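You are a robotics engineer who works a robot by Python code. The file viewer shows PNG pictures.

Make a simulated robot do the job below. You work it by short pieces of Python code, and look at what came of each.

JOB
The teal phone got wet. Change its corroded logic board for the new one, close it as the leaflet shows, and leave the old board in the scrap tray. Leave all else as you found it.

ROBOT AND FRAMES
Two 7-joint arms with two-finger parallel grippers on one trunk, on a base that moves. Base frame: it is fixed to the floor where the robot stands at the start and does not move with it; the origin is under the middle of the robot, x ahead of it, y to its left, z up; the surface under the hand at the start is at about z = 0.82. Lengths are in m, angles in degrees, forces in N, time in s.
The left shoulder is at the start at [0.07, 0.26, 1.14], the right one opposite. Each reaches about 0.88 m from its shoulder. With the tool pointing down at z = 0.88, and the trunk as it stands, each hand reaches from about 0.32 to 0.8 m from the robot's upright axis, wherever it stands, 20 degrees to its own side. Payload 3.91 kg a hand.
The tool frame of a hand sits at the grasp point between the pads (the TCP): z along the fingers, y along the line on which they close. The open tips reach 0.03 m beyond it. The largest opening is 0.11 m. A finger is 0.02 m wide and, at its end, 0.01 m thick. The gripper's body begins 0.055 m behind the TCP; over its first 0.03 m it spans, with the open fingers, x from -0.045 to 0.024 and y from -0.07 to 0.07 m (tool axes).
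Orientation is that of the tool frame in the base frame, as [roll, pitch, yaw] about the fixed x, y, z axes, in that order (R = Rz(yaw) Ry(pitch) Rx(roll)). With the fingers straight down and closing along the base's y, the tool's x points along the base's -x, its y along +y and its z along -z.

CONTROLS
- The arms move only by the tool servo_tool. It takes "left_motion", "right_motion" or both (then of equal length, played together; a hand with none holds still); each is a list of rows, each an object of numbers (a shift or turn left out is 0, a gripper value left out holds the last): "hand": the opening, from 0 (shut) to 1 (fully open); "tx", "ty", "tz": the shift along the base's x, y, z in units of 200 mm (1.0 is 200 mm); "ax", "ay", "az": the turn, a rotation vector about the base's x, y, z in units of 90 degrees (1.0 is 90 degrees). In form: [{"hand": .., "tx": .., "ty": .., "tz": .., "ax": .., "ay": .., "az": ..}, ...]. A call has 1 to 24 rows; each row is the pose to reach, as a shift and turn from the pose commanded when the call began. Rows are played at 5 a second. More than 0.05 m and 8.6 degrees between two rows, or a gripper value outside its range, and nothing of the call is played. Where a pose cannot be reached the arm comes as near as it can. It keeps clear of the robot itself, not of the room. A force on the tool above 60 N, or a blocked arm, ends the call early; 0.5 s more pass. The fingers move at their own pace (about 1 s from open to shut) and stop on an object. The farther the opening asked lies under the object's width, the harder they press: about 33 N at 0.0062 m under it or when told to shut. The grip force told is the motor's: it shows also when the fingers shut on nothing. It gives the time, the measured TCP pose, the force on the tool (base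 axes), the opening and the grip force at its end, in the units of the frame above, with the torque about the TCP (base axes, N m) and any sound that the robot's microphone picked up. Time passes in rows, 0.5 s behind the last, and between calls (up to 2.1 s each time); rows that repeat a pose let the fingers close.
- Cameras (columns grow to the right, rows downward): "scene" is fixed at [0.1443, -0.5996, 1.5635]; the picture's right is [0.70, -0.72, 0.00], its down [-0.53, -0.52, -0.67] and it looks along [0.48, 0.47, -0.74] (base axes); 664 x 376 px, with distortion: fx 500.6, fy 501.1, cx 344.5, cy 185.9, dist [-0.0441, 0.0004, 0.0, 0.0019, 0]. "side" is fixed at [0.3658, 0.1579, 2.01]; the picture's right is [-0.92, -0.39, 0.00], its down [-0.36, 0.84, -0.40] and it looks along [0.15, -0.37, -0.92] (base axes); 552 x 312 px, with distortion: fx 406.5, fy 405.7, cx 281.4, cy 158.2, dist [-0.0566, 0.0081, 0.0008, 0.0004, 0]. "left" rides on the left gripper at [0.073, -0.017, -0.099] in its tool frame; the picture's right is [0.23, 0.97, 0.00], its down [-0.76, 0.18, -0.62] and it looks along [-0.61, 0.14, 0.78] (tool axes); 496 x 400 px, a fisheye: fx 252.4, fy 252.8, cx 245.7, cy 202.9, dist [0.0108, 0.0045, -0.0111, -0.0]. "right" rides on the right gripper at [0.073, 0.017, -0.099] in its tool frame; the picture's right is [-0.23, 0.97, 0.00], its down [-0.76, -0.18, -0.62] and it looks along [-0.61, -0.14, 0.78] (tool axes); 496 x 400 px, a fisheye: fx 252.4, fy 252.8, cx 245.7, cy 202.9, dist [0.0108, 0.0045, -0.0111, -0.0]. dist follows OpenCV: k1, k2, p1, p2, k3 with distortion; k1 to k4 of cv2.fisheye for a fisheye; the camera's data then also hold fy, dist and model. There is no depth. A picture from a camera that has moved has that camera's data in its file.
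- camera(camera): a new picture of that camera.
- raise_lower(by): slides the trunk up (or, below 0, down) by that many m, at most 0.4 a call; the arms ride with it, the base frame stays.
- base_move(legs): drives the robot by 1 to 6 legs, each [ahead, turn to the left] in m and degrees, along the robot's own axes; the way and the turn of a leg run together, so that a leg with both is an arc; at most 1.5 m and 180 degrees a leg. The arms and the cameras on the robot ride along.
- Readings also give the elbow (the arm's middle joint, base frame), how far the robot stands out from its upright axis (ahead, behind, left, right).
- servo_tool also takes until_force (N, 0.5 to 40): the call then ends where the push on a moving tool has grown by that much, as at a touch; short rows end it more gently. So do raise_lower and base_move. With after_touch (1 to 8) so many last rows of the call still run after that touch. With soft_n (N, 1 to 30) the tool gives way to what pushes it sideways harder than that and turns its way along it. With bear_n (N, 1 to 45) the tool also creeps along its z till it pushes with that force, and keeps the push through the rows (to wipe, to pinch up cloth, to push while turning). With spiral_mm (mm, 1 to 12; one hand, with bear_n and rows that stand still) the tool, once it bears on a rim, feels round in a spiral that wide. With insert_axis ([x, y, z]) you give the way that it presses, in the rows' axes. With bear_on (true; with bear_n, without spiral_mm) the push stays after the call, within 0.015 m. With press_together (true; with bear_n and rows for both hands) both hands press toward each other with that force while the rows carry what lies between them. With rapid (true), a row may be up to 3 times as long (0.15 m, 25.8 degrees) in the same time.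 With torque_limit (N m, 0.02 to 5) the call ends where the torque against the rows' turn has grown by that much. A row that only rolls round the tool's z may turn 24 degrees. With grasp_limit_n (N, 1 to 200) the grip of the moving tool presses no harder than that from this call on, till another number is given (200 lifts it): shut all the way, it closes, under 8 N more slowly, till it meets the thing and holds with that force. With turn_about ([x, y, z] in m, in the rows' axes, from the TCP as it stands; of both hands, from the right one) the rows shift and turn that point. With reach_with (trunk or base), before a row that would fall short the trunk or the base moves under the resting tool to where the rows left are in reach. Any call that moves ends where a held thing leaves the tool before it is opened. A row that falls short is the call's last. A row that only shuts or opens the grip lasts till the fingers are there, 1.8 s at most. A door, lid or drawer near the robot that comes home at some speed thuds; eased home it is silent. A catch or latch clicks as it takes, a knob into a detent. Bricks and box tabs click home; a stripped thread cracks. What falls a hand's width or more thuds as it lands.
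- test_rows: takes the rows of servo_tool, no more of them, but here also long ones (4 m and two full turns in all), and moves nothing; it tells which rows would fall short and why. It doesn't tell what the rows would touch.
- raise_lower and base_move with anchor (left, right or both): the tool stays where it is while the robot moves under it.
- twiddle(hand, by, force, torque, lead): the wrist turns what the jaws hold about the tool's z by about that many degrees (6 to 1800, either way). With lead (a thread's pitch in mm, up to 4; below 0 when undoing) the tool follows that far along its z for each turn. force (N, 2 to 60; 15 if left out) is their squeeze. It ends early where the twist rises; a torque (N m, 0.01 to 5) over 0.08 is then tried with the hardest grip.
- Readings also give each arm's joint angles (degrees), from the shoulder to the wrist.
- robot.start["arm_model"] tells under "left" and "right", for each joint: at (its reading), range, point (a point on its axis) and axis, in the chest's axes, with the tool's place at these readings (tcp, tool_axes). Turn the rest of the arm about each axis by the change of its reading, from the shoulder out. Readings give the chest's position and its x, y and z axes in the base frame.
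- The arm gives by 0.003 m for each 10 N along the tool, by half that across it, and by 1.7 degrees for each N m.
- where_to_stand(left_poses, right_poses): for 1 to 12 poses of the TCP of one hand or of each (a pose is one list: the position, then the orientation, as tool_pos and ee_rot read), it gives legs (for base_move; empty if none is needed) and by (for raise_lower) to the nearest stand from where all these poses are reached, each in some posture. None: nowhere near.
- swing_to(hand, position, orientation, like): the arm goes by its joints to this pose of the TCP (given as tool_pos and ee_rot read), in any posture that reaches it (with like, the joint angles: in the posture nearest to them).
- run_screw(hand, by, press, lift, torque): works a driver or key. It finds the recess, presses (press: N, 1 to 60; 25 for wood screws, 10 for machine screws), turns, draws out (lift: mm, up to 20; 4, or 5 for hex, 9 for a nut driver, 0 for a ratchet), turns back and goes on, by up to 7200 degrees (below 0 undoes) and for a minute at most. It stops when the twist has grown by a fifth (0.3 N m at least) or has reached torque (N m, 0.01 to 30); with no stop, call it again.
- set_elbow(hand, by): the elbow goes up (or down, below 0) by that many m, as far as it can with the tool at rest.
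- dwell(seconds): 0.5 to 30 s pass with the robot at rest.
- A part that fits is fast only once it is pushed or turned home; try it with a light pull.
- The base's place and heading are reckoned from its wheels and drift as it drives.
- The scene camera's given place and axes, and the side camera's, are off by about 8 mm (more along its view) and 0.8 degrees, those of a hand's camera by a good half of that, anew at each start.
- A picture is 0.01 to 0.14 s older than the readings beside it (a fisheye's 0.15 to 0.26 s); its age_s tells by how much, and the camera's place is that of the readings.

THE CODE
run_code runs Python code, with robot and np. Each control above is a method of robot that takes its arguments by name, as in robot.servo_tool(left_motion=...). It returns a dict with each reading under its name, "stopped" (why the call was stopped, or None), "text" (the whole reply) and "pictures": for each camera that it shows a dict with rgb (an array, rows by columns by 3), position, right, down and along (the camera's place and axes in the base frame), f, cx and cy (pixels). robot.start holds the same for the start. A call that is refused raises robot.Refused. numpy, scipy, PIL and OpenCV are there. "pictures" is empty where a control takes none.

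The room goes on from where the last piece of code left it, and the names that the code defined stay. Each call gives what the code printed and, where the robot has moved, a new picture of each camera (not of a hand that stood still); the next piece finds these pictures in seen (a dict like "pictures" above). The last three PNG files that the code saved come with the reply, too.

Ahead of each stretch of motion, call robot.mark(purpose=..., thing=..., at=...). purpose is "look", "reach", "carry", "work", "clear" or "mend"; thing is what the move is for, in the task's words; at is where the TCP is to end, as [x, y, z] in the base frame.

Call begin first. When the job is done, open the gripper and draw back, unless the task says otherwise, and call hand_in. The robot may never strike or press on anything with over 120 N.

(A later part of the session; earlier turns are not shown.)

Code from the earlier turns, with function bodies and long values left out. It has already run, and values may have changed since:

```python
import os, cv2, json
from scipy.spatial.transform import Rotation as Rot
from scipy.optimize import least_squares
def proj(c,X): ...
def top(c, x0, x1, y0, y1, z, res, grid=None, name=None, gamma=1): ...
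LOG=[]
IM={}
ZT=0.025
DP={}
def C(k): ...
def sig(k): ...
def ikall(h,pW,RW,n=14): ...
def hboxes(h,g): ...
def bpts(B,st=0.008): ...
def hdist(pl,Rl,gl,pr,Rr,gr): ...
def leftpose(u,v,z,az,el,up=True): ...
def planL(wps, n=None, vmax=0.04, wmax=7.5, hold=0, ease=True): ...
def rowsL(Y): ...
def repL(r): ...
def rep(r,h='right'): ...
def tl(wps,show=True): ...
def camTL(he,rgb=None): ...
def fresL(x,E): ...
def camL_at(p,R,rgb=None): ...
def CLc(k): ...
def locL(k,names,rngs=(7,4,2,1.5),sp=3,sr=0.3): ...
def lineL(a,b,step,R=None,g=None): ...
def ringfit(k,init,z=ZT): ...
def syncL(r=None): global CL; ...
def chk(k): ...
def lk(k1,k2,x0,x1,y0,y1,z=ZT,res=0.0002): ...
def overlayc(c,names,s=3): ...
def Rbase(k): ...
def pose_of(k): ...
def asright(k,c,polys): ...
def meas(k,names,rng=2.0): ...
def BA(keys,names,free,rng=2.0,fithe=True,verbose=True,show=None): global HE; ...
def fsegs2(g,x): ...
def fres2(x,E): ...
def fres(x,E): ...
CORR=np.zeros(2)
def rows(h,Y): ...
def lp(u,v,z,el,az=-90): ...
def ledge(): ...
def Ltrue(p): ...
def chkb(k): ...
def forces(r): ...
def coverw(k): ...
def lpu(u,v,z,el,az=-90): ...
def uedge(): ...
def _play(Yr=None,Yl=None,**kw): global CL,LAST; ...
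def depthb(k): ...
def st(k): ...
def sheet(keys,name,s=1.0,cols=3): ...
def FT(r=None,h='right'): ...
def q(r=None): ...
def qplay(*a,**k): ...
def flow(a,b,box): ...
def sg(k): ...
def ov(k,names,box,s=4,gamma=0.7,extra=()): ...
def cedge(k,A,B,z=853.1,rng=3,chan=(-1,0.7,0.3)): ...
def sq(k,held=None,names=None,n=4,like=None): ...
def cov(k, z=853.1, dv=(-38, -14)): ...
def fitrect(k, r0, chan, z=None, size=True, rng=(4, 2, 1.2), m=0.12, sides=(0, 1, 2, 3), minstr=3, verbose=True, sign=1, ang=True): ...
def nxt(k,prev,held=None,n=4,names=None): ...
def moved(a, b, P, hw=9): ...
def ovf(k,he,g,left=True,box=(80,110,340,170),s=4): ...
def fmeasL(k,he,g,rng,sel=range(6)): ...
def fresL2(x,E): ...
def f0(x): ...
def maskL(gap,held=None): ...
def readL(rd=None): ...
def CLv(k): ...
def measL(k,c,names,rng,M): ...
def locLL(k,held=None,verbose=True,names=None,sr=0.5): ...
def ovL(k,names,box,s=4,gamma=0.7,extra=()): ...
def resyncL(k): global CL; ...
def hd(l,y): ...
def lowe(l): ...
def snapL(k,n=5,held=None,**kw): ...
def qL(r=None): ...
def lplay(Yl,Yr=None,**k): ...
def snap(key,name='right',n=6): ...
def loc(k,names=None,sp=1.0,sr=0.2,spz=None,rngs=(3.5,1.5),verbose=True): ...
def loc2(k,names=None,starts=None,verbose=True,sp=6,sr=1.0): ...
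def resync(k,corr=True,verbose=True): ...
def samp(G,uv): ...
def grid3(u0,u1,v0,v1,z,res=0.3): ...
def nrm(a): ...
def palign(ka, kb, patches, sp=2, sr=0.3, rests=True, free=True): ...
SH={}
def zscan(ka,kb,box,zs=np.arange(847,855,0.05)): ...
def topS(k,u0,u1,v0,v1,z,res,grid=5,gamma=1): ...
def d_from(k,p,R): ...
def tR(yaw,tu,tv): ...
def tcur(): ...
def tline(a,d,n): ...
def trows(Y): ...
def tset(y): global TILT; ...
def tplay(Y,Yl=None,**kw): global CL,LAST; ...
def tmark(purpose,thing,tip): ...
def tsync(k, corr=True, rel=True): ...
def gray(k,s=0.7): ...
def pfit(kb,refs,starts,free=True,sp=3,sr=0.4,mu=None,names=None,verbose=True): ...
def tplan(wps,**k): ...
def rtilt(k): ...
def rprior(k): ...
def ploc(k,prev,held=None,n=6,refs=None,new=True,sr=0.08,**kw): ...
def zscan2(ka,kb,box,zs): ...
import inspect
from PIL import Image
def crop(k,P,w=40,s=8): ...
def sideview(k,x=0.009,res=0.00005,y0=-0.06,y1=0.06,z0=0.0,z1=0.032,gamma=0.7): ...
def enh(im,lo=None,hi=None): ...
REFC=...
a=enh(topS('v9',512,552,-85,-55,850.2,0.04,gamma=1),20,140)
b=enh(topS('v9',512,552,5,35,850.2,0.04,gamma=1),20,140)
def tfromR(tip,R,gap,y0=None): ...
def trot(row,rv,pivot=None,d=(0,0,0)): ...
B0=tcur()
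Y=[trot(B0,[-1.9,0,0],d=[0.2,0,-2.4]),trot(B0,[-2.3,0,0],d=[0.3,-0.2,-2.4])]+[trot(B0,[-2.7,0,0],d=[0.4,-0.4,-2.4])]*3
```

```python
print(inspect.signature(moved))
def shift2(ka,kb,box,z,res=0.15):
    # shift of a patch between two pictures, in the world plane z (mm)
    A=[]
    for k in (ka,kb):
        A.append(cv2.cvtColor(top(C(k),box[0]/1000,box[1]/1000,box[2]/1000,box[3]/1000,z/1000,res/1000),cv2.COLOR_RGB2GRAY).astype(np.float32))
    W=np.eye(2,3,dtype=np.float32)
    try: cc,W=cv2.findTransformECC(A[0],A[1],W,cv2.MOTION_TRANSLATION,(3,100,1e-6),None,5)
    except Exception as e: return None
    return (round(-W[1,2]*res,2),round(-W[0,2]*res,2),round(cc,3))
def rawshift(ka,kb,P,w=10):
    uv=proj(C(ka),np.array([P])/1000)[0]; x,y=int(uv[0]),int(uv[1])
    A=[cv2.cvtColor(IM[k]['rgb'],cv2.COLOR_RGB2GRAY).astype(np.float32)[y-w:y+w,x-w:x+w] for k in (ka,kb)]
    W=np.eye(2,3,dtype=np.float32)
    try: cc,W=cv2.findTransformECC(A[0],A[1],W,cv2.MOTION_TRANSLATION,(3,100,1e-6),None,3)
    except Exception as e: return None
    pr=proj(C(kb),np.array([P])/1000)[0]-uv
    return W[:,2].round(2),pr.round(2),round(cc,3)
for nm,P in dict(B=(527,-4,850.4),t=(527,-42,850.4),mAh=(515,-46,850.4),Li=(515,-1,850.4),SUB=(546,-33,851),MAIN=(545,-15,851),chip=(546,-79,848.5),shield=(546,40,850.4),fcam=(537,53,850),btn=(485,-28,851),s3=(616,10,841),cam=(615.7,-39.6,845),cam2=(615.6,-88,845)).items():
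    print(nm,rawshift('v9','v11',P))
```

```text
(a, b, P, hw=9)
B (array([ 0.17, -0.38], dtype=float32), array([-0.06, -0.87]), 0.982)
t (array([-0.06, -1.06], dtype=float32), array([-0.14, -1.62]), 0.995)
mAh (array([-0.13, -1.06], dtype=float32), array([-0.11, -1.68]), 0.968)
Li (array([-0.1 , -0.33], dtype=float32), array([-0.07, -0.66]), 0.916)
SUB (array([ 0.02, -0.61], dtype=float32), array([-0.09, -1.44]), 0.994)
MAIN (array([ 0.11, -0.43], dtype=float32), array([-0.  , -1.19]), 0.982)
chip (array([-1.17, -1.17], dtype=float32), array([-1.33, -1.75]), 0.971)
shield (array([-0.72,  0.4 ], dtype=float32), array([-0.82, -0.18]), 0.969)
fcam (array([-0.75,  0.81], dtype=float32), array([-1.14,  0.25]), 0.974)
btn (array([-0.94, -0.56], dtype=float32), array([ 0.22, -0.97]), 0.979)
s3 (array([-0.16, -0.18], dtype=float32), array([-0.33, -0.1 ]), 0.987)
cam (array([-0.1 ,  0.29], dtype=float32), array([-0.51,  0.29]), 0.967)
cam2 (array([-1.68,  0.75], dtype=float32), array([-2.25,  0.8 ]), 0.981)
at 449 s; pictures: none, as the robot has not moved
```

```python
snap('v11b',n=16); DP['v11b']=DP['v11']; SH['v11b']=SH['v11']; IM['v11b']['held']=None
ims=[enh(topS(k,520,552,-72,-54,850.4,0.03,gamma=1),15,110) for k in ['v7b','v9','v11b']]
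Image.fromarray(np.hstack(ims)).save('a.png')
ims=[enh(topS(k,520,552,6,24,850.4,0.03,gamma=1),15,110) for k in ['v7b','v9','v11b']]
Image.fromarray(np.hstack(ims)).save('b.png')
for i in (-4,-3,-2,-1): print(LOG[i][2]['right_ee_rot'],LOG[i][2]['right_tool_pos'],LOG[i][2]['right_mean force'],LOG[i][2]['right_ft_torque'],LOG[i][2]['right_joint angles'])
```

```text
[179.9, -18.0, -22.3] [0.4776, -0.2273, 0.8743] [-0.26, 0.4, 2.59] [-0.02, 0.0, 0.01] [97.7, 10.9, -136.3, 142.4, -70.8, -38.3, 60.8]
[-180.0, -18.1, -22.4] [0.4778, -0.225, 0.8744] [1.08, 1.0, 3.48] [-0.02, -0.01, -0.03] [97.7, 10.4, -136.3, 142.4, -71.0, -38.4, 61.5]
[179.2, -18.0, -22.2] [0.4773, -0.224, 0.8741] [0.81, -3.58, 10.4] [0.31, -0.2, -0.1] [97.8, 9.8, -136.1, 142.0, -71.1, -37.1, 61.7]
[178.2, -18.4, -22.1] [0.4776, -0.2238, 0.8748] [-0.37, -2.87, 12.47] [0.43, -0.21, -0.05] [98.0, 8.8, -136.2, 141.7, -71.6, -36.1, 62.5]
at 449 s; pictures: a.png, b.png
```

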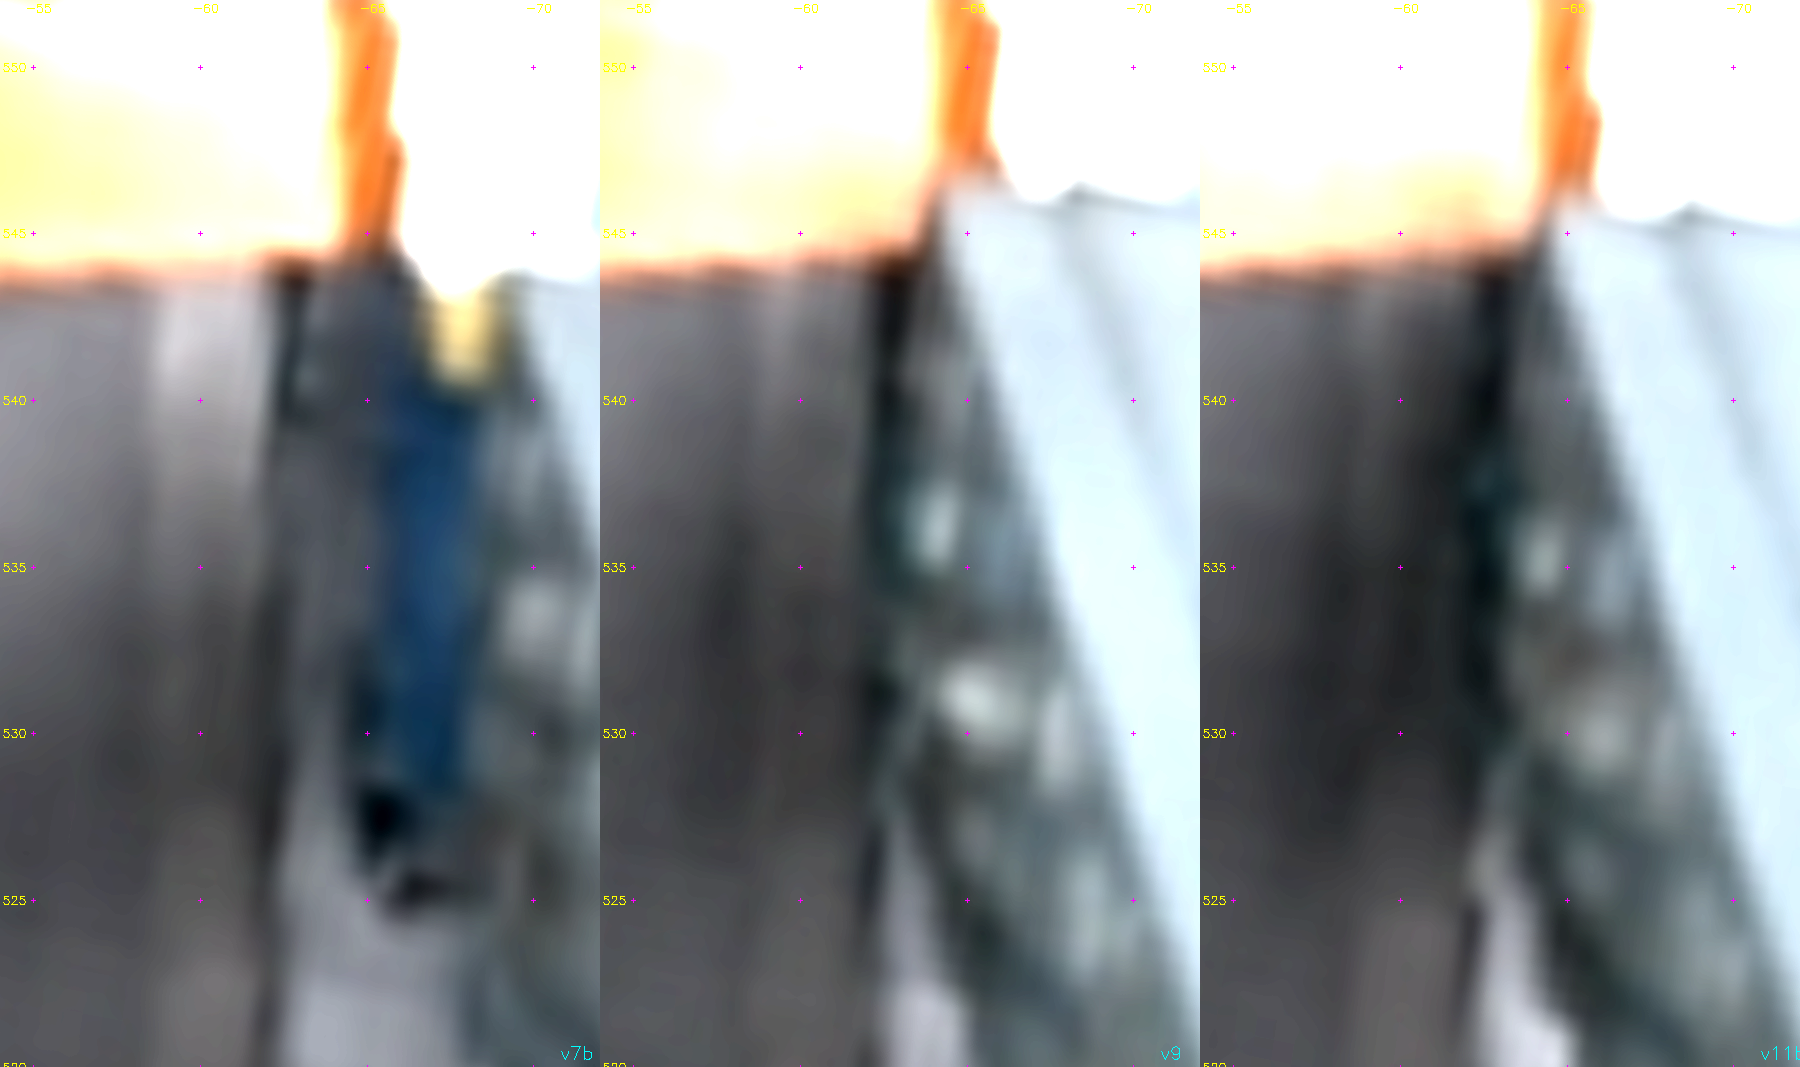

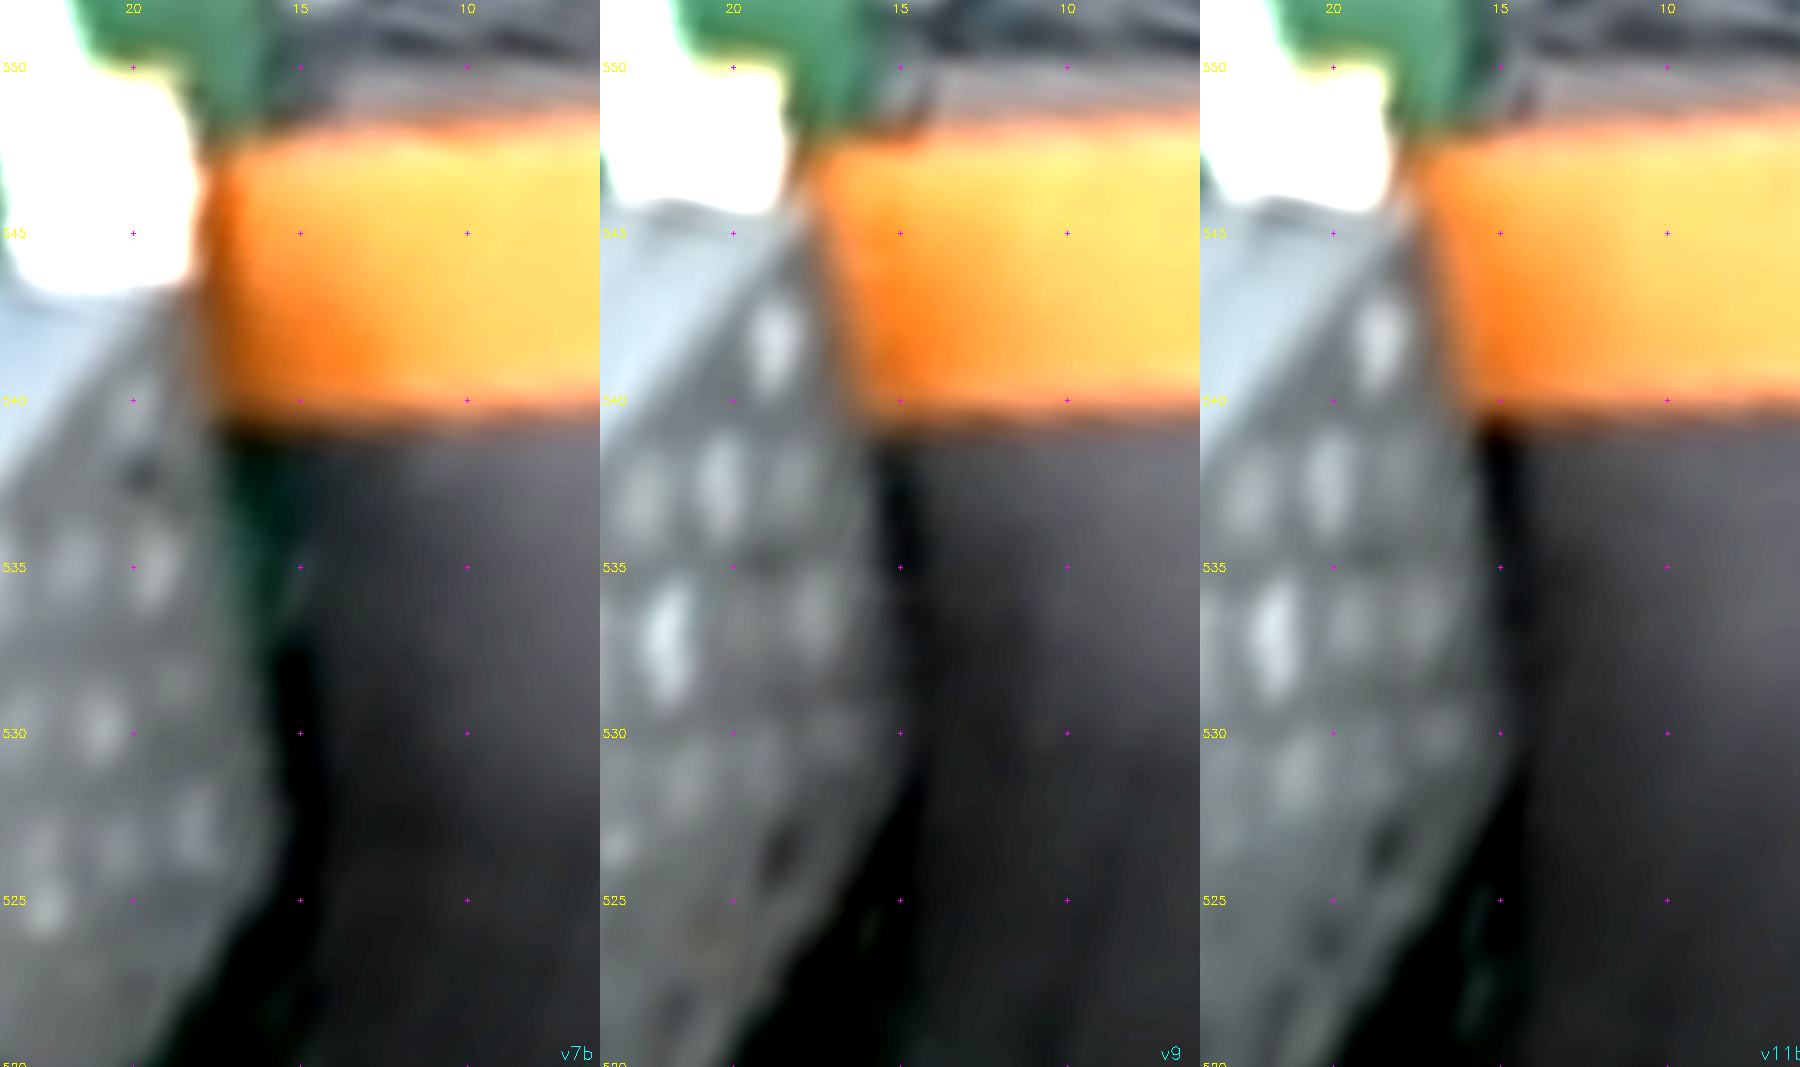

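```python
Y=[trot(B0,[-3.2,0,0],d=[0.4,-0.7,-2.1]),trot(B0,[-3.7,0,0],d=[0.4,-1.0,-1.8])]+[trot(B0,[-4.2,0,0],d=[0.4,-1.4,-1.4])]*3
r=tplay(Y)
REFD=REFC[2:]+[('v7b',(493,503,20,30,848.3))]
_=ploc('v12','v11',refs=REFD,n=10)
Image.fromarray(topS('v12',480,560,-95,65,850.4,0.085,gamma=0.7)).save('a.png')
for nm,P in dict(B=(527,-4,850.4),t=(527,-42,850.4),mAh=(515,-46,850.4),Li=(515,-1,850.4),SUB=(546,-33,851),MAIN=(545,-15,851),chip=(546,-79,848.5),shield=(546,40,850.4),fcam=(537,53,850),s3=(616,10,841),cam=(615.7,-39.6,845),cam2=(615.6,-88,845)).items():
    o=rawshift('v9','v12',P); print(nm,o and ((o[0]-o[1]).round(2),o[0],o[2]))
```

```text
t449.7 cmd [537.4 -25.2 848.9 180.7  73.   -4.1 -18. ] read [529.5 -19.6 850.9] F [-0.4  1.1  0.3] T [0.1  0.02 0.  ] gap 72.8 G 1.3 
   > stopped in row 4 (right hand): the held thing left the tool; the commanded pose is now the measured one
STOPPED
   v12 tip [537.89 -21.69 852.72] rel [537.91 -21.38] tilt [2.09 0.21 0.46] rms 0.37 (1784) edges 62/74
B (array([ 1.67, -0.25]), array([ 4.15, -1.29], dtype=float32), 0.975)
t (array([-2.9 ,  1.43]), array([-0.73, -0.24], dtype=float32), 0.775)
mAh (array([1.68, 0.32]), array([ 3.68, -1.55], dtype=float32), 0.941)
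Li (array([-2.85,  0.54]), array([-0.49, -0.37], dtype=float32), 0.791)
SUB (array([1.69, 0.01]), array([ 4.25, -1.31], dtype=float32), 0.976)
MAIN (array([ 1.68, -0.06]), array([ 4.41, -1.26], dtype=float32), 0.962)
chip (array([1.49, 0.22]), array([ 1.98, -1.08], dtype=float32), 0.949)
shield (array([ 0.91, -0.33]), array([ 2.35, -0.69], dtype=float32), 0.957)
fcam (array([ 1.23, -0.26]), array([ 2.13, -0.2 ], dtype=float32), 0.963)
s3 (array([ 0.1 , -0.29]), array([ 2.3 , -0.64], dtype=float32), 0.986)
cam (array([ 0.62, -0.23]), array([3.05, 0.51], dtype=float32), 0.985)
cam2 (array([ 0.51, -0.48]), array([0.65, 1.52], dtype=float32), 0.984)
at 450 s; pictures: scene, right, side, a.png
```

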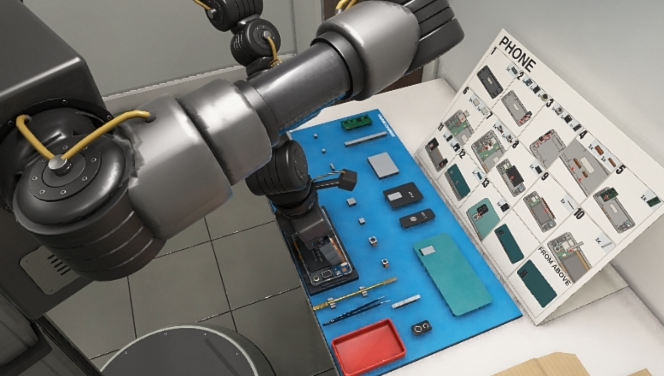

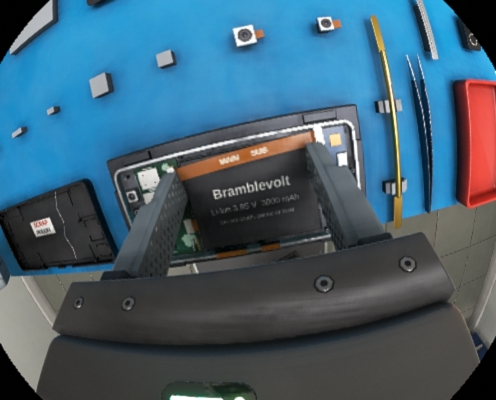

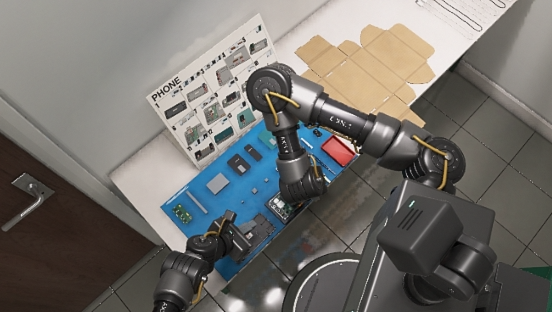

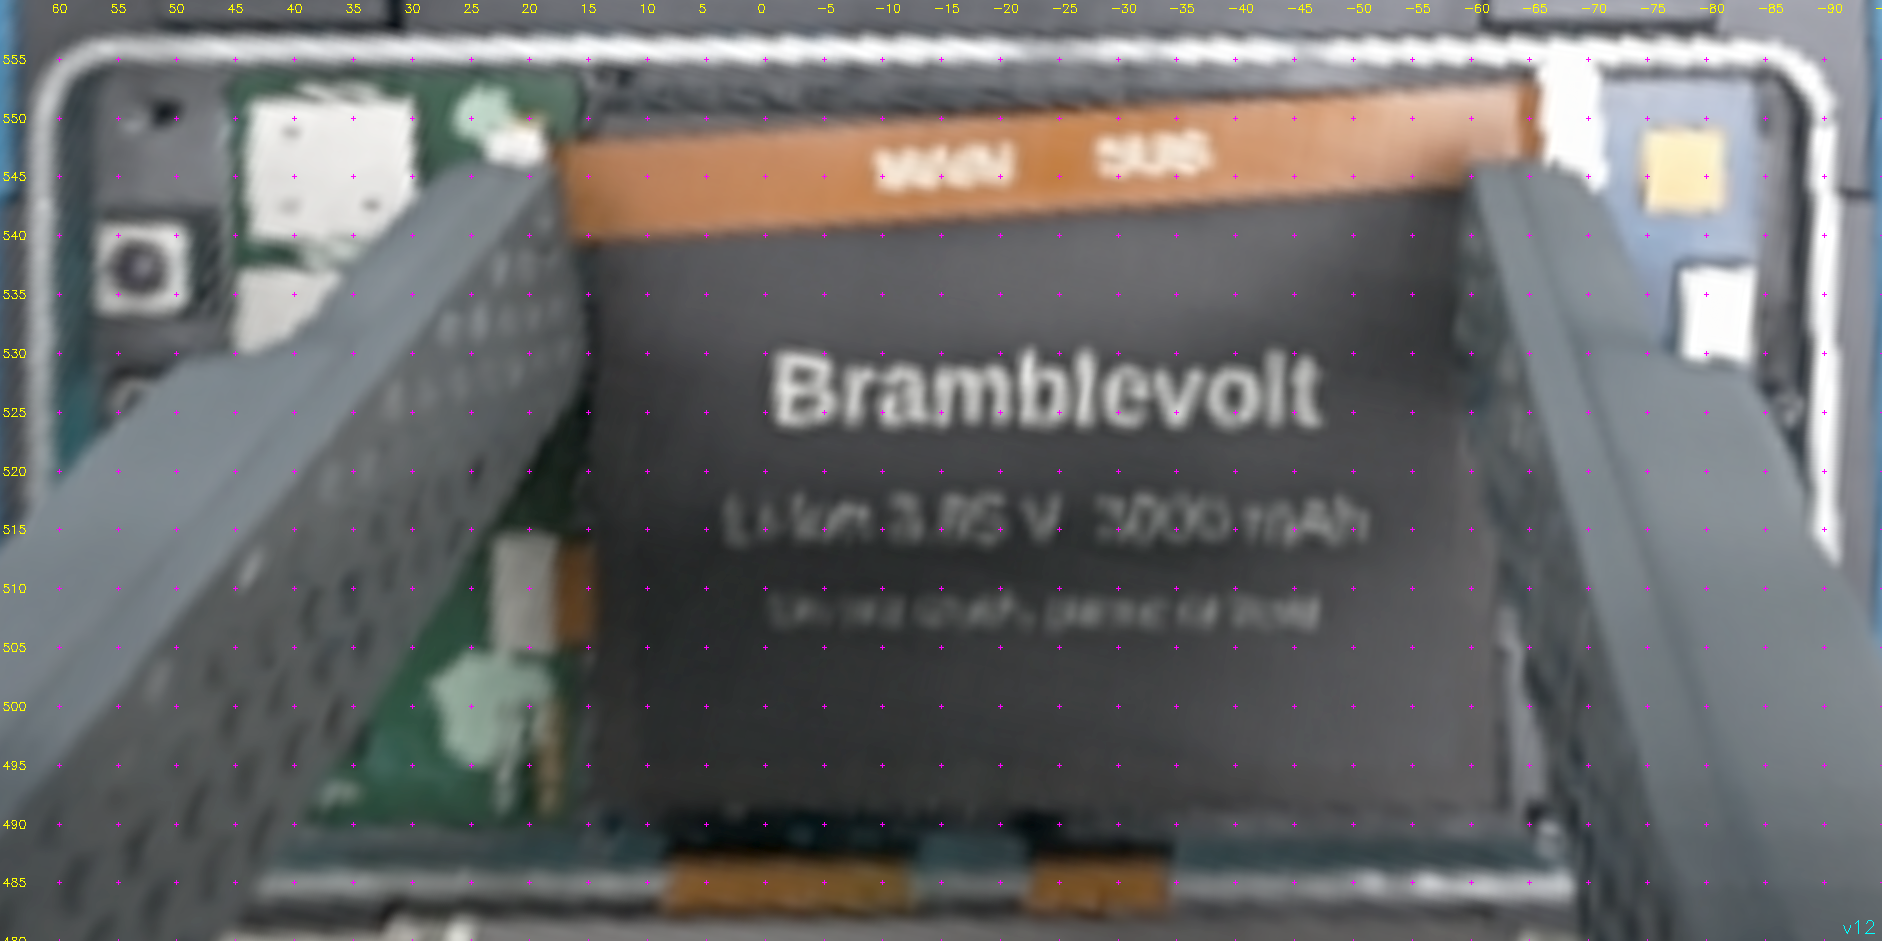

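```python
for i,L in enumerate(LOG):
    r=L[-1] if isinstance(L[-1],dict) else None
    if r is None or 'right_finger_gap' not in r: continue
    F,T=FT(r)
    if r['right_finger_gap']>0.004 and r['right_gripper_force']>2.5:
        print(i,'t%.1f'%r['time_s'],'gap %.1f'%(r['right_finger_gap']*1000),'G',r['right_gripper_force'],'F',F.round(1),'T',T.round(2),'z %.1f'%(r['right_tool_pos'][2]*1000),r.get('heard',''))
```

```text
10 t26.6 gap 29.8 G 32.9 F [0.1 0.1 0.2] T [ 0.    0.   -0.01] z 878.0 
11 t30.8 gap 29.8 G 33.2 F [0.4 0.8 0.7] T [ 0.01 -0.03  0.03] z 878.0 
12 t31.7 gap 29.8 G 32.8 F [ 1.   0.6 -0.5] T [ 0.01 -0.04  0.  ] z 877.9 
15 t36.2 gap 30.3 G 17.3 F [ 1.5 -0.5  6.1] T [ 0.02  0.02 -0.01] z 877.3 
18 t40.1 gap 29.6 G 32.9 F [ 0.6 -0.7  5.1] T [-0.04  0.04 -0.01] z 877.0 
19 t40.8 gap 29.6 G 33.1 F [ 1.7 -0.3  2.8] T [0.01 0.03 0.01] z 877.1 
20 t41.5 gap 29.6 G 32.9 F [ 1.2 -0.2 -0.1] T [-0.02 -0.04  0.  ] z 877.1 
21 t42.2 gap 29.6 G 33.0 F [ 1.5 -0.1 -1.9] T [ 0.02 -0.02  0.02] z 877.9 
22 t43.9 gap 29.6 G 33.3 F [ 1.3 -0.2 -1.1] T [-0.01 -0.05  0.01] z 877.9 
30 t59.8 gap 71.6 G 12.6 F [-1.8 -0.4  0.1] T [-0.03  0.13 -0.01] z 875.1 
31 t60.5 gap 71.6 G 12.9 F [-2.9 -0.9 -3. ] T [-0.02  0.08  0.03] z 875.1 
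32 t61.2 gap 71.6 G 12.9 F [-2.7 -0.5 -5.5] T [-0.07  0.05  0.  ] z 875.3 
33 t61.9 gap 71.6 G 13.1 F [-1.9  2.  -6.1] T [0.   0.07 0.04] z 875.9 
34 t62.8 gap 71.6 G 12.4 F [-2.2 -2.4  3. ] T [0.03 0.07 0.03] z 875.8 
35 t63.7 gap 71.6 G 13.0 F [-2.2 -1.9  6.8] T [-0.01  0.11  0.08] z 875.3 
37 t67.6 gap 71.5 G 9.4 F [-1.9 -0.1  0.1] T [-0.01  0.05  0.02] z 876.7 
44 t84.8 gap 71.5 G 10.0 F [ 2.9 -0.6  0.2] T [ 0.01 -0.07 -0.01] z 876.4 
46 t89.6 gap 71.8 G 10.3 F [-0.3 -0.1  0.3] T [0.01 0.02 0.03] z 874.7 
47 t90.3 gap 71.8 G 9.8 F [-2.2 -1.1 -5.5] T [-0.01  0.1  -0.02] z 874.8 
48 t91.0 gap 71.8 G 9.7 F [-2.7 -1.5 -6.9] T [0.04 0.09 0.03] z 875.6 
49 t91.7 gap 71.9 G 11.0 F [-3.1 -1.  -7. ] T [-0.03  0.1   0.04] z 876.6 
50 t93.7 gap 62.8 G 5.3 F [-4.5 -1.  -0.9] T [-0.01  0.28 -0.05] z 878.9 
52 t106.2 gap 71.3 G 9.9 F [-0.1 -0.2  0.5] T [-0.02  0.01 -0.03] z 875.7 
53 t106.9 gap 71.3 G 9.6 F [-0.7 -0.7  2.9] T [-0.04 -0.01 -0.03] z 875.6 
54 t107.6 gap 71.3 G 9.8 F [ 2.9 -1.   6.3] T [ 0.    0.04 -0.02] z 875.6 
55 t108.3 gap 71.3 G 9.5 F [1.6 0.1 8.3] T [ 0.01  0.02 -0.01] z 875.5 
56 t109.0 gap 71.3 G 9.2 F [ 1.5 -0.1 11.6] T [-0.01  0.04  0.  ] z 875.5 
57 t109.7 gap 71.3 G 9.8 F [ 1.7 -0.9 14.7] T [-0.06  0.06  0.02] z 875.4 
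58 t111.6 gap 70.9 G 18.4 F [ 2.8 -1.8 28.7] T [-0.08  0.13 -0.01] z 876.1 
62 t120.5 gap 71.7 G 8.7 F [ 2.2 -0.2 -0. ] T [ 0.03 -0.09  0.04] z 876.8 
63 t121.6 gap 71.7 G 9.5 F [ 0.8  0.  10. ] T [-0.04 -0.23 -0.01] z 876.9 
64 t122.8 gap 71.6 G 8.8 F [ 0.8 -0.2 -0.1] T [-0.03 -0.01 -0.02] z 876.3 
65 t123.2 gap 71.6 G 8.7 F [1.4 1.1 0.3] T [ 0.02 -0.01  0.01] z 876.7 
73 t137.3 gap 30.4 G 9.5 F [ 0.6 -1.   2.8] T [0.01 0.02 0.02] z 878.2 
74 t138.0 gap 30.4 G 9.3 F [ 1.4 -0.2  0.2] T [ 0.01 -0.01  0.02] z 878.3 
75 t138.7 gap 30.4 G 8.6 F [0.5 1.  0. ] T [ 0.01  0.   -0.01] z 877.8 
76 t139.4 gap 30.4 G 9.0 F [-1.2  0.4  1.7] T [0.03 0.02 0.02] z 877.5 
81 t147.2 gap 7.4 G 2.6 F [ 2.   2.7 10.4] T [ 0.03 -0.04 -0.06] z 878.5 
88 t156.8 gap 30.6 G 6.1 F [ 0.4 -0.   3.3] T [ 0.01 -0.04 -0.06] z 876.4 
89 t157.8 gap 30.6 G 6.1 F [ 0.3  0.1 -0.2] T [0.03 0.   0.01] z 890.8 
90 t160.3 gap 30.6 G 6.2 F [ 0.2 -0.4 -0.3] T [-0.02  0.02 -0.01] z 874.1 
91 t161.6 gap 30.6 G 6.3 F [-0.5  0.4  1.2] T [-0.04  0.01 -0.04] z 865.5 
118 t199.6 gap 73.1 G 11.7 F [-0.2 -0.8  2. ] T [-0.01  0.02 -0.34] z 876.3 
124 t215.8 gap 71.3 G 8.7 F [0.3 0.3 1.4] T [ 0.02 -0.02 -0.01] z 878.1 
125 t216.9 gap 71.3 G 8.5 F [-0.2  0.3  0. ] T [0.03 0.01 0.01] z 882.1 
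126 t219.7 gap 71.3 G 8.7 F [ 0.3 -0.1 -0.2] T [-0.01 -0.02  0.01] z 874.4 
127 t221.0 gap 71.3 G 8.3 F [-0.   0.1  0.2] T [-0.02  0.   -0.02] z 866.3 
170 t297.1 gap 66.8 G 9.1 F [-0.2 -0.5  0.7] T [-0.06  0.03  0.  ] z 876.5 
171 t299.7 gap 66.8 G 8.8 F [-0.4 -0.4  0.6] T [0.02 0.01 0.01] z 891.1 
172 t301.9 gap 66.8 G 8.4 F [ 0.6  0.1 -0.2] T [ 0.01 -0.01  0.02] z 871.8 
173 t304.4 gap 66.8 G 9.1 F [-0.3 -0.2  0.4] T [ 0.03 -0.01 -0.02] z 863.6 
200 t353.9 gap 14.2 G 4.8 F [ 0.3 -8.2 -1.7] T [-0.23  0.   -0.01] z 875.4 
201 t355.4 gap 14.1 G 4.0 F [-1.5 -7.1  5.1] T [-0.12  0.05  0.03] z 875.3 
204 t361.4 gap 8.6 G 3.3 F [ 0.1 -0.   0.5] T [ 0.    0.04 -0.02] z 874.9 
205 t362.7 gap 8.6 G 3.7 F [ 0.  -1.4 -0.6] T [-0.02  0.   -0.01] z 887.6 
206 t364.9 gap 8.6 G 3.6 F [ 0.2 -0.5 -0.6] T [-0.01 -0.01  0.  ] z 875.0 
207 t367.1 gap 8.6 G 3.4 F [-0.1 -0.   0.4] T [-0.02  0.01  0.02] z 868.6 
214 t380.5 gap 11.5 G 3.8 F [ 0.2 -0.1 -0.3] T [-0.   -0.02  0.02] z 874.8 
215 t381.9 gap 11.6 G 2.8 F [-0.1  0.2  0.6] T [ 0.01 -0.01 -0.01] z 888.1 
216 t384.1 gap 11.6 G 3.6 F [ 0.  -0.2 -0.3] T [-0.02  0.05  0.  ] z 873.5 
217 t386.4 gap 11.9 G 2.6 F [-1.2 -0.3  0.1] T [ 0.01  0.   -0.01] z 869.0 
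228 t404.8 gap 8.4 G 2.7 F [-0.3  5.9  2.4] T [ 0.19 -0.02  0.03] z 874.6 
235 t422.2 gap 5.4 G 7.6 F [-0.3 -0.2  1.2] T [ 0.   -0.03  0.02] z 873.7 
236 t423.7 gap 5.4 G 7.0 F [-0.2  0.6  0.9] T [-0.04  0.04  0.  ] z 883.4 
237 t426.1 gap 5.4 G 8.0 F [ 0.6 -0.4 -0.6] T [ 0.01 -0.01 -0.03] z 870.1 
238 t428.7 gap 5.4 G 7.9 F [ 0.4 -1.1 -0.8] T [-0.03 -0.01 -0.01] z 866.5 
239 t429.2 gap 5.4 G 7.7 F [ 0.5 -0.2  0.4] T [-0.03 -0.01  0.  ] z 866.5 
250 t445.7 gap 77.5 G 9.6 F [0.6 1.3 3.5] T [-0.01 -0.02 -0.03] z 874.4 
251 t447.4 gap 77.4 G 10.1 F [ 2.1 -3.  10.4] T [ 0.36 -0.06 -0.1 ] z 874.1 
252 t448.7 gap 77.5 G 10.0 F [ 0.8 -2.8 12.5] T [ 0.48 -0.03 -0.05] z 874.8
at 450 s; pictures: none, as the robot has not moved
```

```python
_trows0=trows
NOHAND=False
def trows(Y):
    o=_trows0(Y)
    if NOHAND:
        for x in o: x.pop('hand')
    return o
def tsyncR(k,rel=True):
    # believed pose := seen pose, orientation too
    p,R=pose_of(k); tip=(p+R@[0,0,ZT])*1000
    if rel: tip[:2]-=SH.get(k,np.zeros(2))
    y=tfromR(tip,R,tcur()[4]); tset(y); CORR[:]=0; print('   syncR',y.round(2))
tsyncR('v12')
B1=tcur(); pv=np.array([529,21.0,847.9+0.4])
NOHAND=True
Y=[trot(B1,[0,0,0],pv,d=[0,-2.0,-1.6]),trot(B1,[0,0,0],pv,d=[0,-4.2,-2.0])]+[trot(B1,[-a,0,0],pv,d=[0,-5.0,-2.0]) for a in (1,2,3,4,5,5,5)]
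r=tplay(Y)
_=ploc('v13','v12',refs=REFD,n=8)
Image.fromarray(topS('v13',480,560,-95,65,850.4,0.085,gamma=0.7)).save('a.png')
```

```text
syncR [537.91 -21.38 852.72 180.81  73.    -1.89 -17.82]
t451.5 cmd [537.9 -25.8 854.4 181.6  73.   -6.7 -17.9] read [527.7 -18.4 853.6] F [-0.3  8.7  2.3] T [0.45 0.04 0.03] gap 74.0 G 4.1 
   v13 tip [537.94 -21.89 855.51] rel [537.88 -21.71] tilt [ 0.67 -0.29  0.09] rms 0.28 (1645) edges 64/71
at 452 s; pictures: scene, right, side, a.png
```

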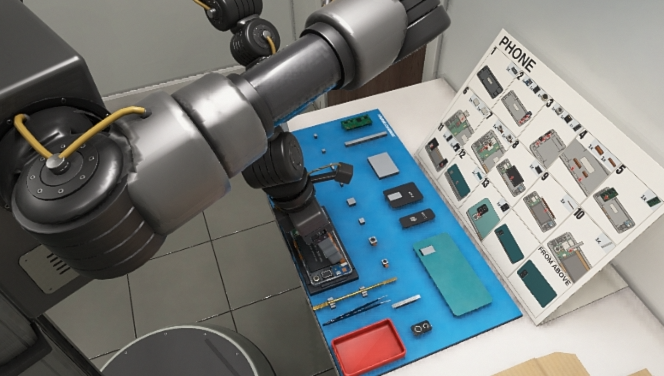

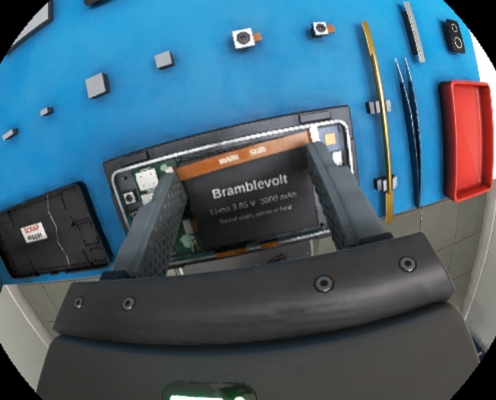

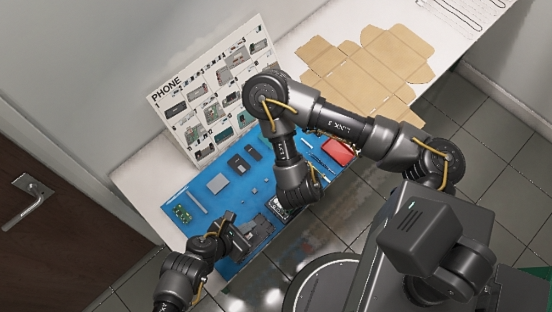

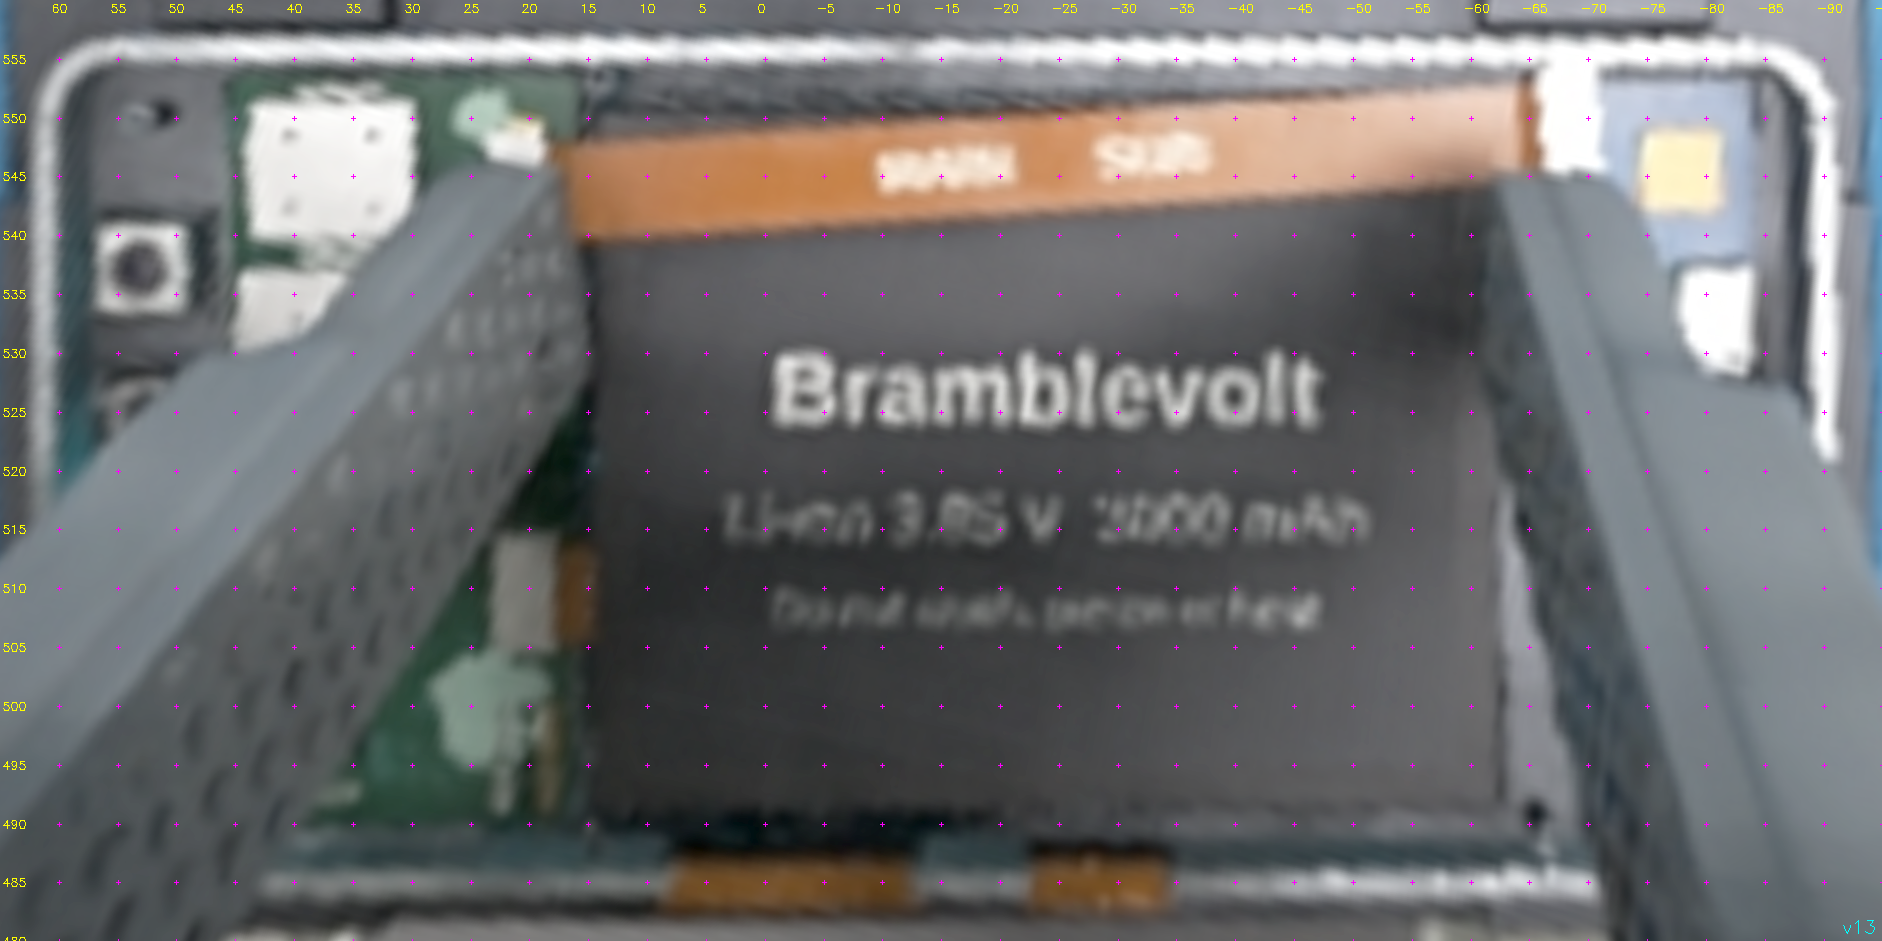

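```python
def shiftS(ka,kb,box,z,res=0.15):
    A=[]
    for k in (ka,kb):
        c=dict(C(k)); c['position']=np.array(c['position'])-np.r_[SH.get(k,np.zeros(2)),0]/1000
        g=cv2.cvtColor(top(c,box[0]/1000,box[1]/1000,box[2]/1000,box[3]/1000,z/1000,res/1000),cv2.COLOR_RGB2GRAY).astype(np.float32)
        A.append(cv2.GaussianBlur(g,(0,0),2)-cv2.GaussianBlur(g,(0,0),14))
    W=np.eye(2,3,dtype=np.float32)
    try: cc,W=cv2.findTransformECC(A[0],A[1],W,cv2.MOTION_TRANSLATION,(3,100,1e-6),None,1)
    except Exception as e: return None
    return (round(float(-W[1,2]*res),2),round(float(-W[0,2]*res),2),round(cc,2))
PB=dict(Br=((521,532,-12,2),850.4),ble=((521,532,-30,-16),850.4),olt=((521,532,-50,-36),850.4),Li=((505,519,-10,6),850.4),mAh=((505,519,-53,-38),850.4),plug=((501,515,14,25),849.6),blob=((492,504,17,30),848.3),btn1=((481,489,-14,11),851),btn2=((481,489,-36,-20),851),MAIN=((541,549,-23,-8),851),SUB=((542,550,-39,-26),851),chip=((541,551,-83,-74),848.3),shield=((540,553,30,46),850.4),fcam=((532,542,47,58),850))
for k in ['v9','v10','v11b','v12','v13']:
    print(k,(np.array(C(k)['position'])*1000).round(1),SH[k].round(2))
    print('   ',{n:shiftS('v8',k,*b) for n,b in PB.items()})
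```

```text
v9 [570.  -42.1 991.1] [0.24 0.52]
    {'Br': (-0.08, 0.07, 0.97), 'ble': (0.02, 0.03, 0.98), 'olt': (0.02, 0.02, 0.98), 'Li': (-0.19, -0.01, 0.87), 'mAh': (0.1, -0.12, 0.88), 'plug': (-0.22, 0.04, 0.98), 'blob': (-0.16, 0.08, 0.98), 'btn1': (-0.06, 0.39, 0.96), 'btn2': (-0.07, 0.13, 0.95), 'MAIN': (0.05, -0.03, 0.98), 'SUB': (0.04, -0.04, 0.97), 'chip': (-0.22, 0.17, 0.5), 'shield': (-0.07, 0.06, 0.97), 'fcam': (-0.05, 0.12, 0.98)}
v10 [569.8 -40.3 991.5] [0.01 0.65]
    {'Br': (-0.04, 0.05, 0.97), 'ble': (0.04, 0.01, 0.98), 'olt': (0.05, -0.01, 0.99), 'Li': (-0.15, -0.01, 0.9), 'mAh': (0.01, -0.09, 0.97), 'plug': (-0.22, -0.01, 0.98), 'blob': (-0.14, 0.06, 0.98), 'btn1': (-0.05, 0.33, 0.94), 'btn2': (-0.01, -0.36, 0.92), 'MAIN': (0.06, -0.04, 0.98), 'SUB': (0.05, -0.04, 0.98), 'chip': (-0.16, 0.04, 0.52), 'shield': (-0.07, 0.07, 0.98), 'fcam': (-0.01, 0.12, 0.99)}
v11b [567.4 -38.1 992.7] [-0.23  0.53]
    {'Br': (0.1, -0.03, 0.97), 'ble': (0.11, -0.01, 0.99), 'olt': (0.11, 0.01, 0.99), 'Li': (0.1, -0.07, 0.91), 'mAh': (0.19, -0.08, 0.91), 'plug': (-0.04, -0.13, 0.98), 'blob': (0.11, -0.13, 0.98), 'btn1': (0.34, 0.01, 0.94), 'btn2': (0.32, 0.01, 0.96), 'MAIN': (0.06, -0.04, 0.99), 'SUB': (0.02, 0.04, 0.99), 'chip': (-0.34, 0.26, 0.52), 'shield': (-0.05, -0.0, 0.98), 'fcam': (-0.02, -0.04, 0.99)}
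v12 [568.6 -35.6 993.4] [-0.02 -0.32]
    {'Br': (0.06, -0.13, 0.97), 'ble': (0.13, -0.14, 0.98), 'olt': (0.11, -0.15, 0.99), 'Li': (0.05, -0.16, 0.93), 'mAh': (0.07, -0.24, 0.96), 'plug': (0.01, -0.14, 0.98), 'blob': (0.13, -0.15, 0.98), 'btn1': (0.23, -0.18, 0.96), 'btn2': (0.24, -0.3, 0.95), 'MAIN': (0.13, -0.04, 0.98), 'SUB': (0.11, -0.09, 0.97), 'chip': (-0.2, 0.14, 0.56), 'shield': (0.08, -0.06, 0.97), 'fcam': (0.11, -0.04, 0.98)}
v13 [567.9 -25.1 997. ] [ 0.06 -0.18]
    {'Br': (0.11, -0.22, 0.97), 'ble': (0.11, -0.15, 0.97), 'olt': (0.09, -0.14, 0.98), 'Li': (0.24, -0.15, 0.87), 'mAh': (0.21, -0.14, 0.9), 'plug': (-0.03, -0.21, 0.95), 'blob': (0.1, -0.19, 0.98), 'btn1': (0.29, -0.53, 0.93), 'btn2': (0.17, -0.29, 0.94), 'MAIN': (0.08, -0.05, 0.99), 'SUB': (0.1, 0.12, 0.95), 'chip': (-0.2, 0.08, 0.53), 'shield': (-0.02, 0.01, 0.95), 'fcam': (0.11, -0.06, 0.97)}
at 452 s; pictures: none, as the robot has not moved
```

```python
B2=tcur()
Y=[trot(B2,[0,0,0],d=[0,0,0.9])]+[trot(B2,[0,0,0],d=[0,0,1.7])]*4
r=tplay(Y)
_=ploc('v14','v13',refs=REFD,n=8)
print({n:shiftS('v13','v14',*b) for n,b in PB.items()},SH['v14'])
```

```text
t452.6 cmd [537.9 -25.8 856.1 181.6  73.   -6.7 -17.9] read [527.7 -18.5 854.1] F [-0.2  9.4  0.2] T [0.35 0.03 0.05] gap 74.0 G 4.7 
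   v14 tip [537.81 -22.06 856.04] rel [537.91 -21.84] tilt [ 0.59 -0.36  0.11] rms 0.23 (1644) edges 66/71
{'Br': (-0.01, -0.03, 1.0), 'ble': (0.02, -0.01, 0.99), 'olt': (0.03, -0.01, 0.99), 'Li': (-0.03, -0.06, 0.97), 'mAh': (-0.08, -0.13, 0.92), 'plug': (-0.02, -0.08, 0.99), 'blob': (-0.04, -0.11, 0.98), 'btn1': (0.06, 0.37, 0.96), 'btn2': (0.14, 0.13, 0.96), 'MAIN': (0.01, 0.04, 1.0), 'SUB': (0.02, 0.04, 0.99), 'chip': (0.06, -0.05, 0.97), 'shield': (-0.03, 0.03, 0.99), 'fcam': (-0.06, -0.05, 0.99)} [-0.09831212 -0.22762392]
at 453 s; pictures: scene, side
```

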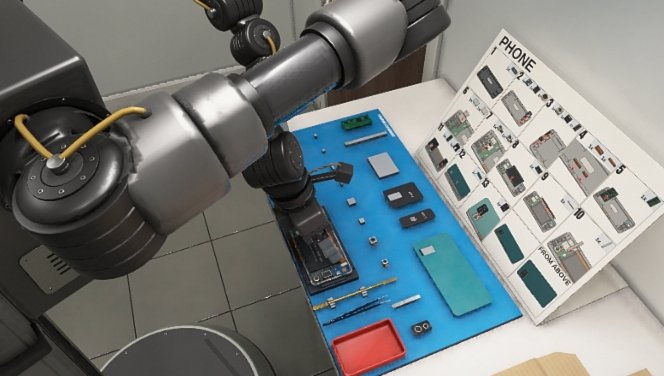

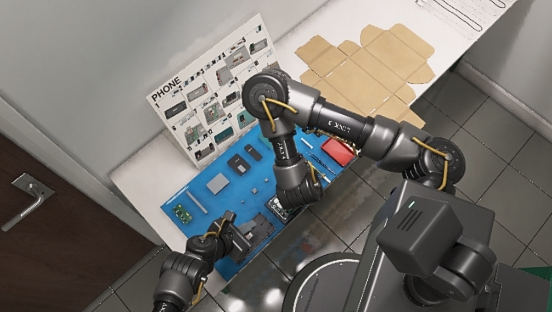

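```python
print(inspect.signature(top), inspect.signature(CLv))
ims=[]
for k in ['v7b','v13']:
    a=topS(k,480,565,85,245,836,0.085,grid=10,gamma=1); ims.append(enh(a,10,110))
Image.fromarray(np.vstack(ims)).save('a.png')
ks=[k for k in ['l0','l1','l2','l3','l5','l20','l22','l23'] if k in IM]
ims=[]
for k in ks:
    im=(255*(IM[k]['rgb']/255.)**0.6).astype(np.uint8); cv2.putText(im,k,(5,20),0,0.7,(255,255,0),2); ims.append(im)
Image.fromarray(np.vstack([np.hstack(ims[:4]),np.hstack(ims[4:])])).save('b.png')
```

```text
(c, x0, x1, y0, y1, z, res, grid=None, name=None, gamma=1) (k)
at 453 s; pictures: a.png, b.png
```

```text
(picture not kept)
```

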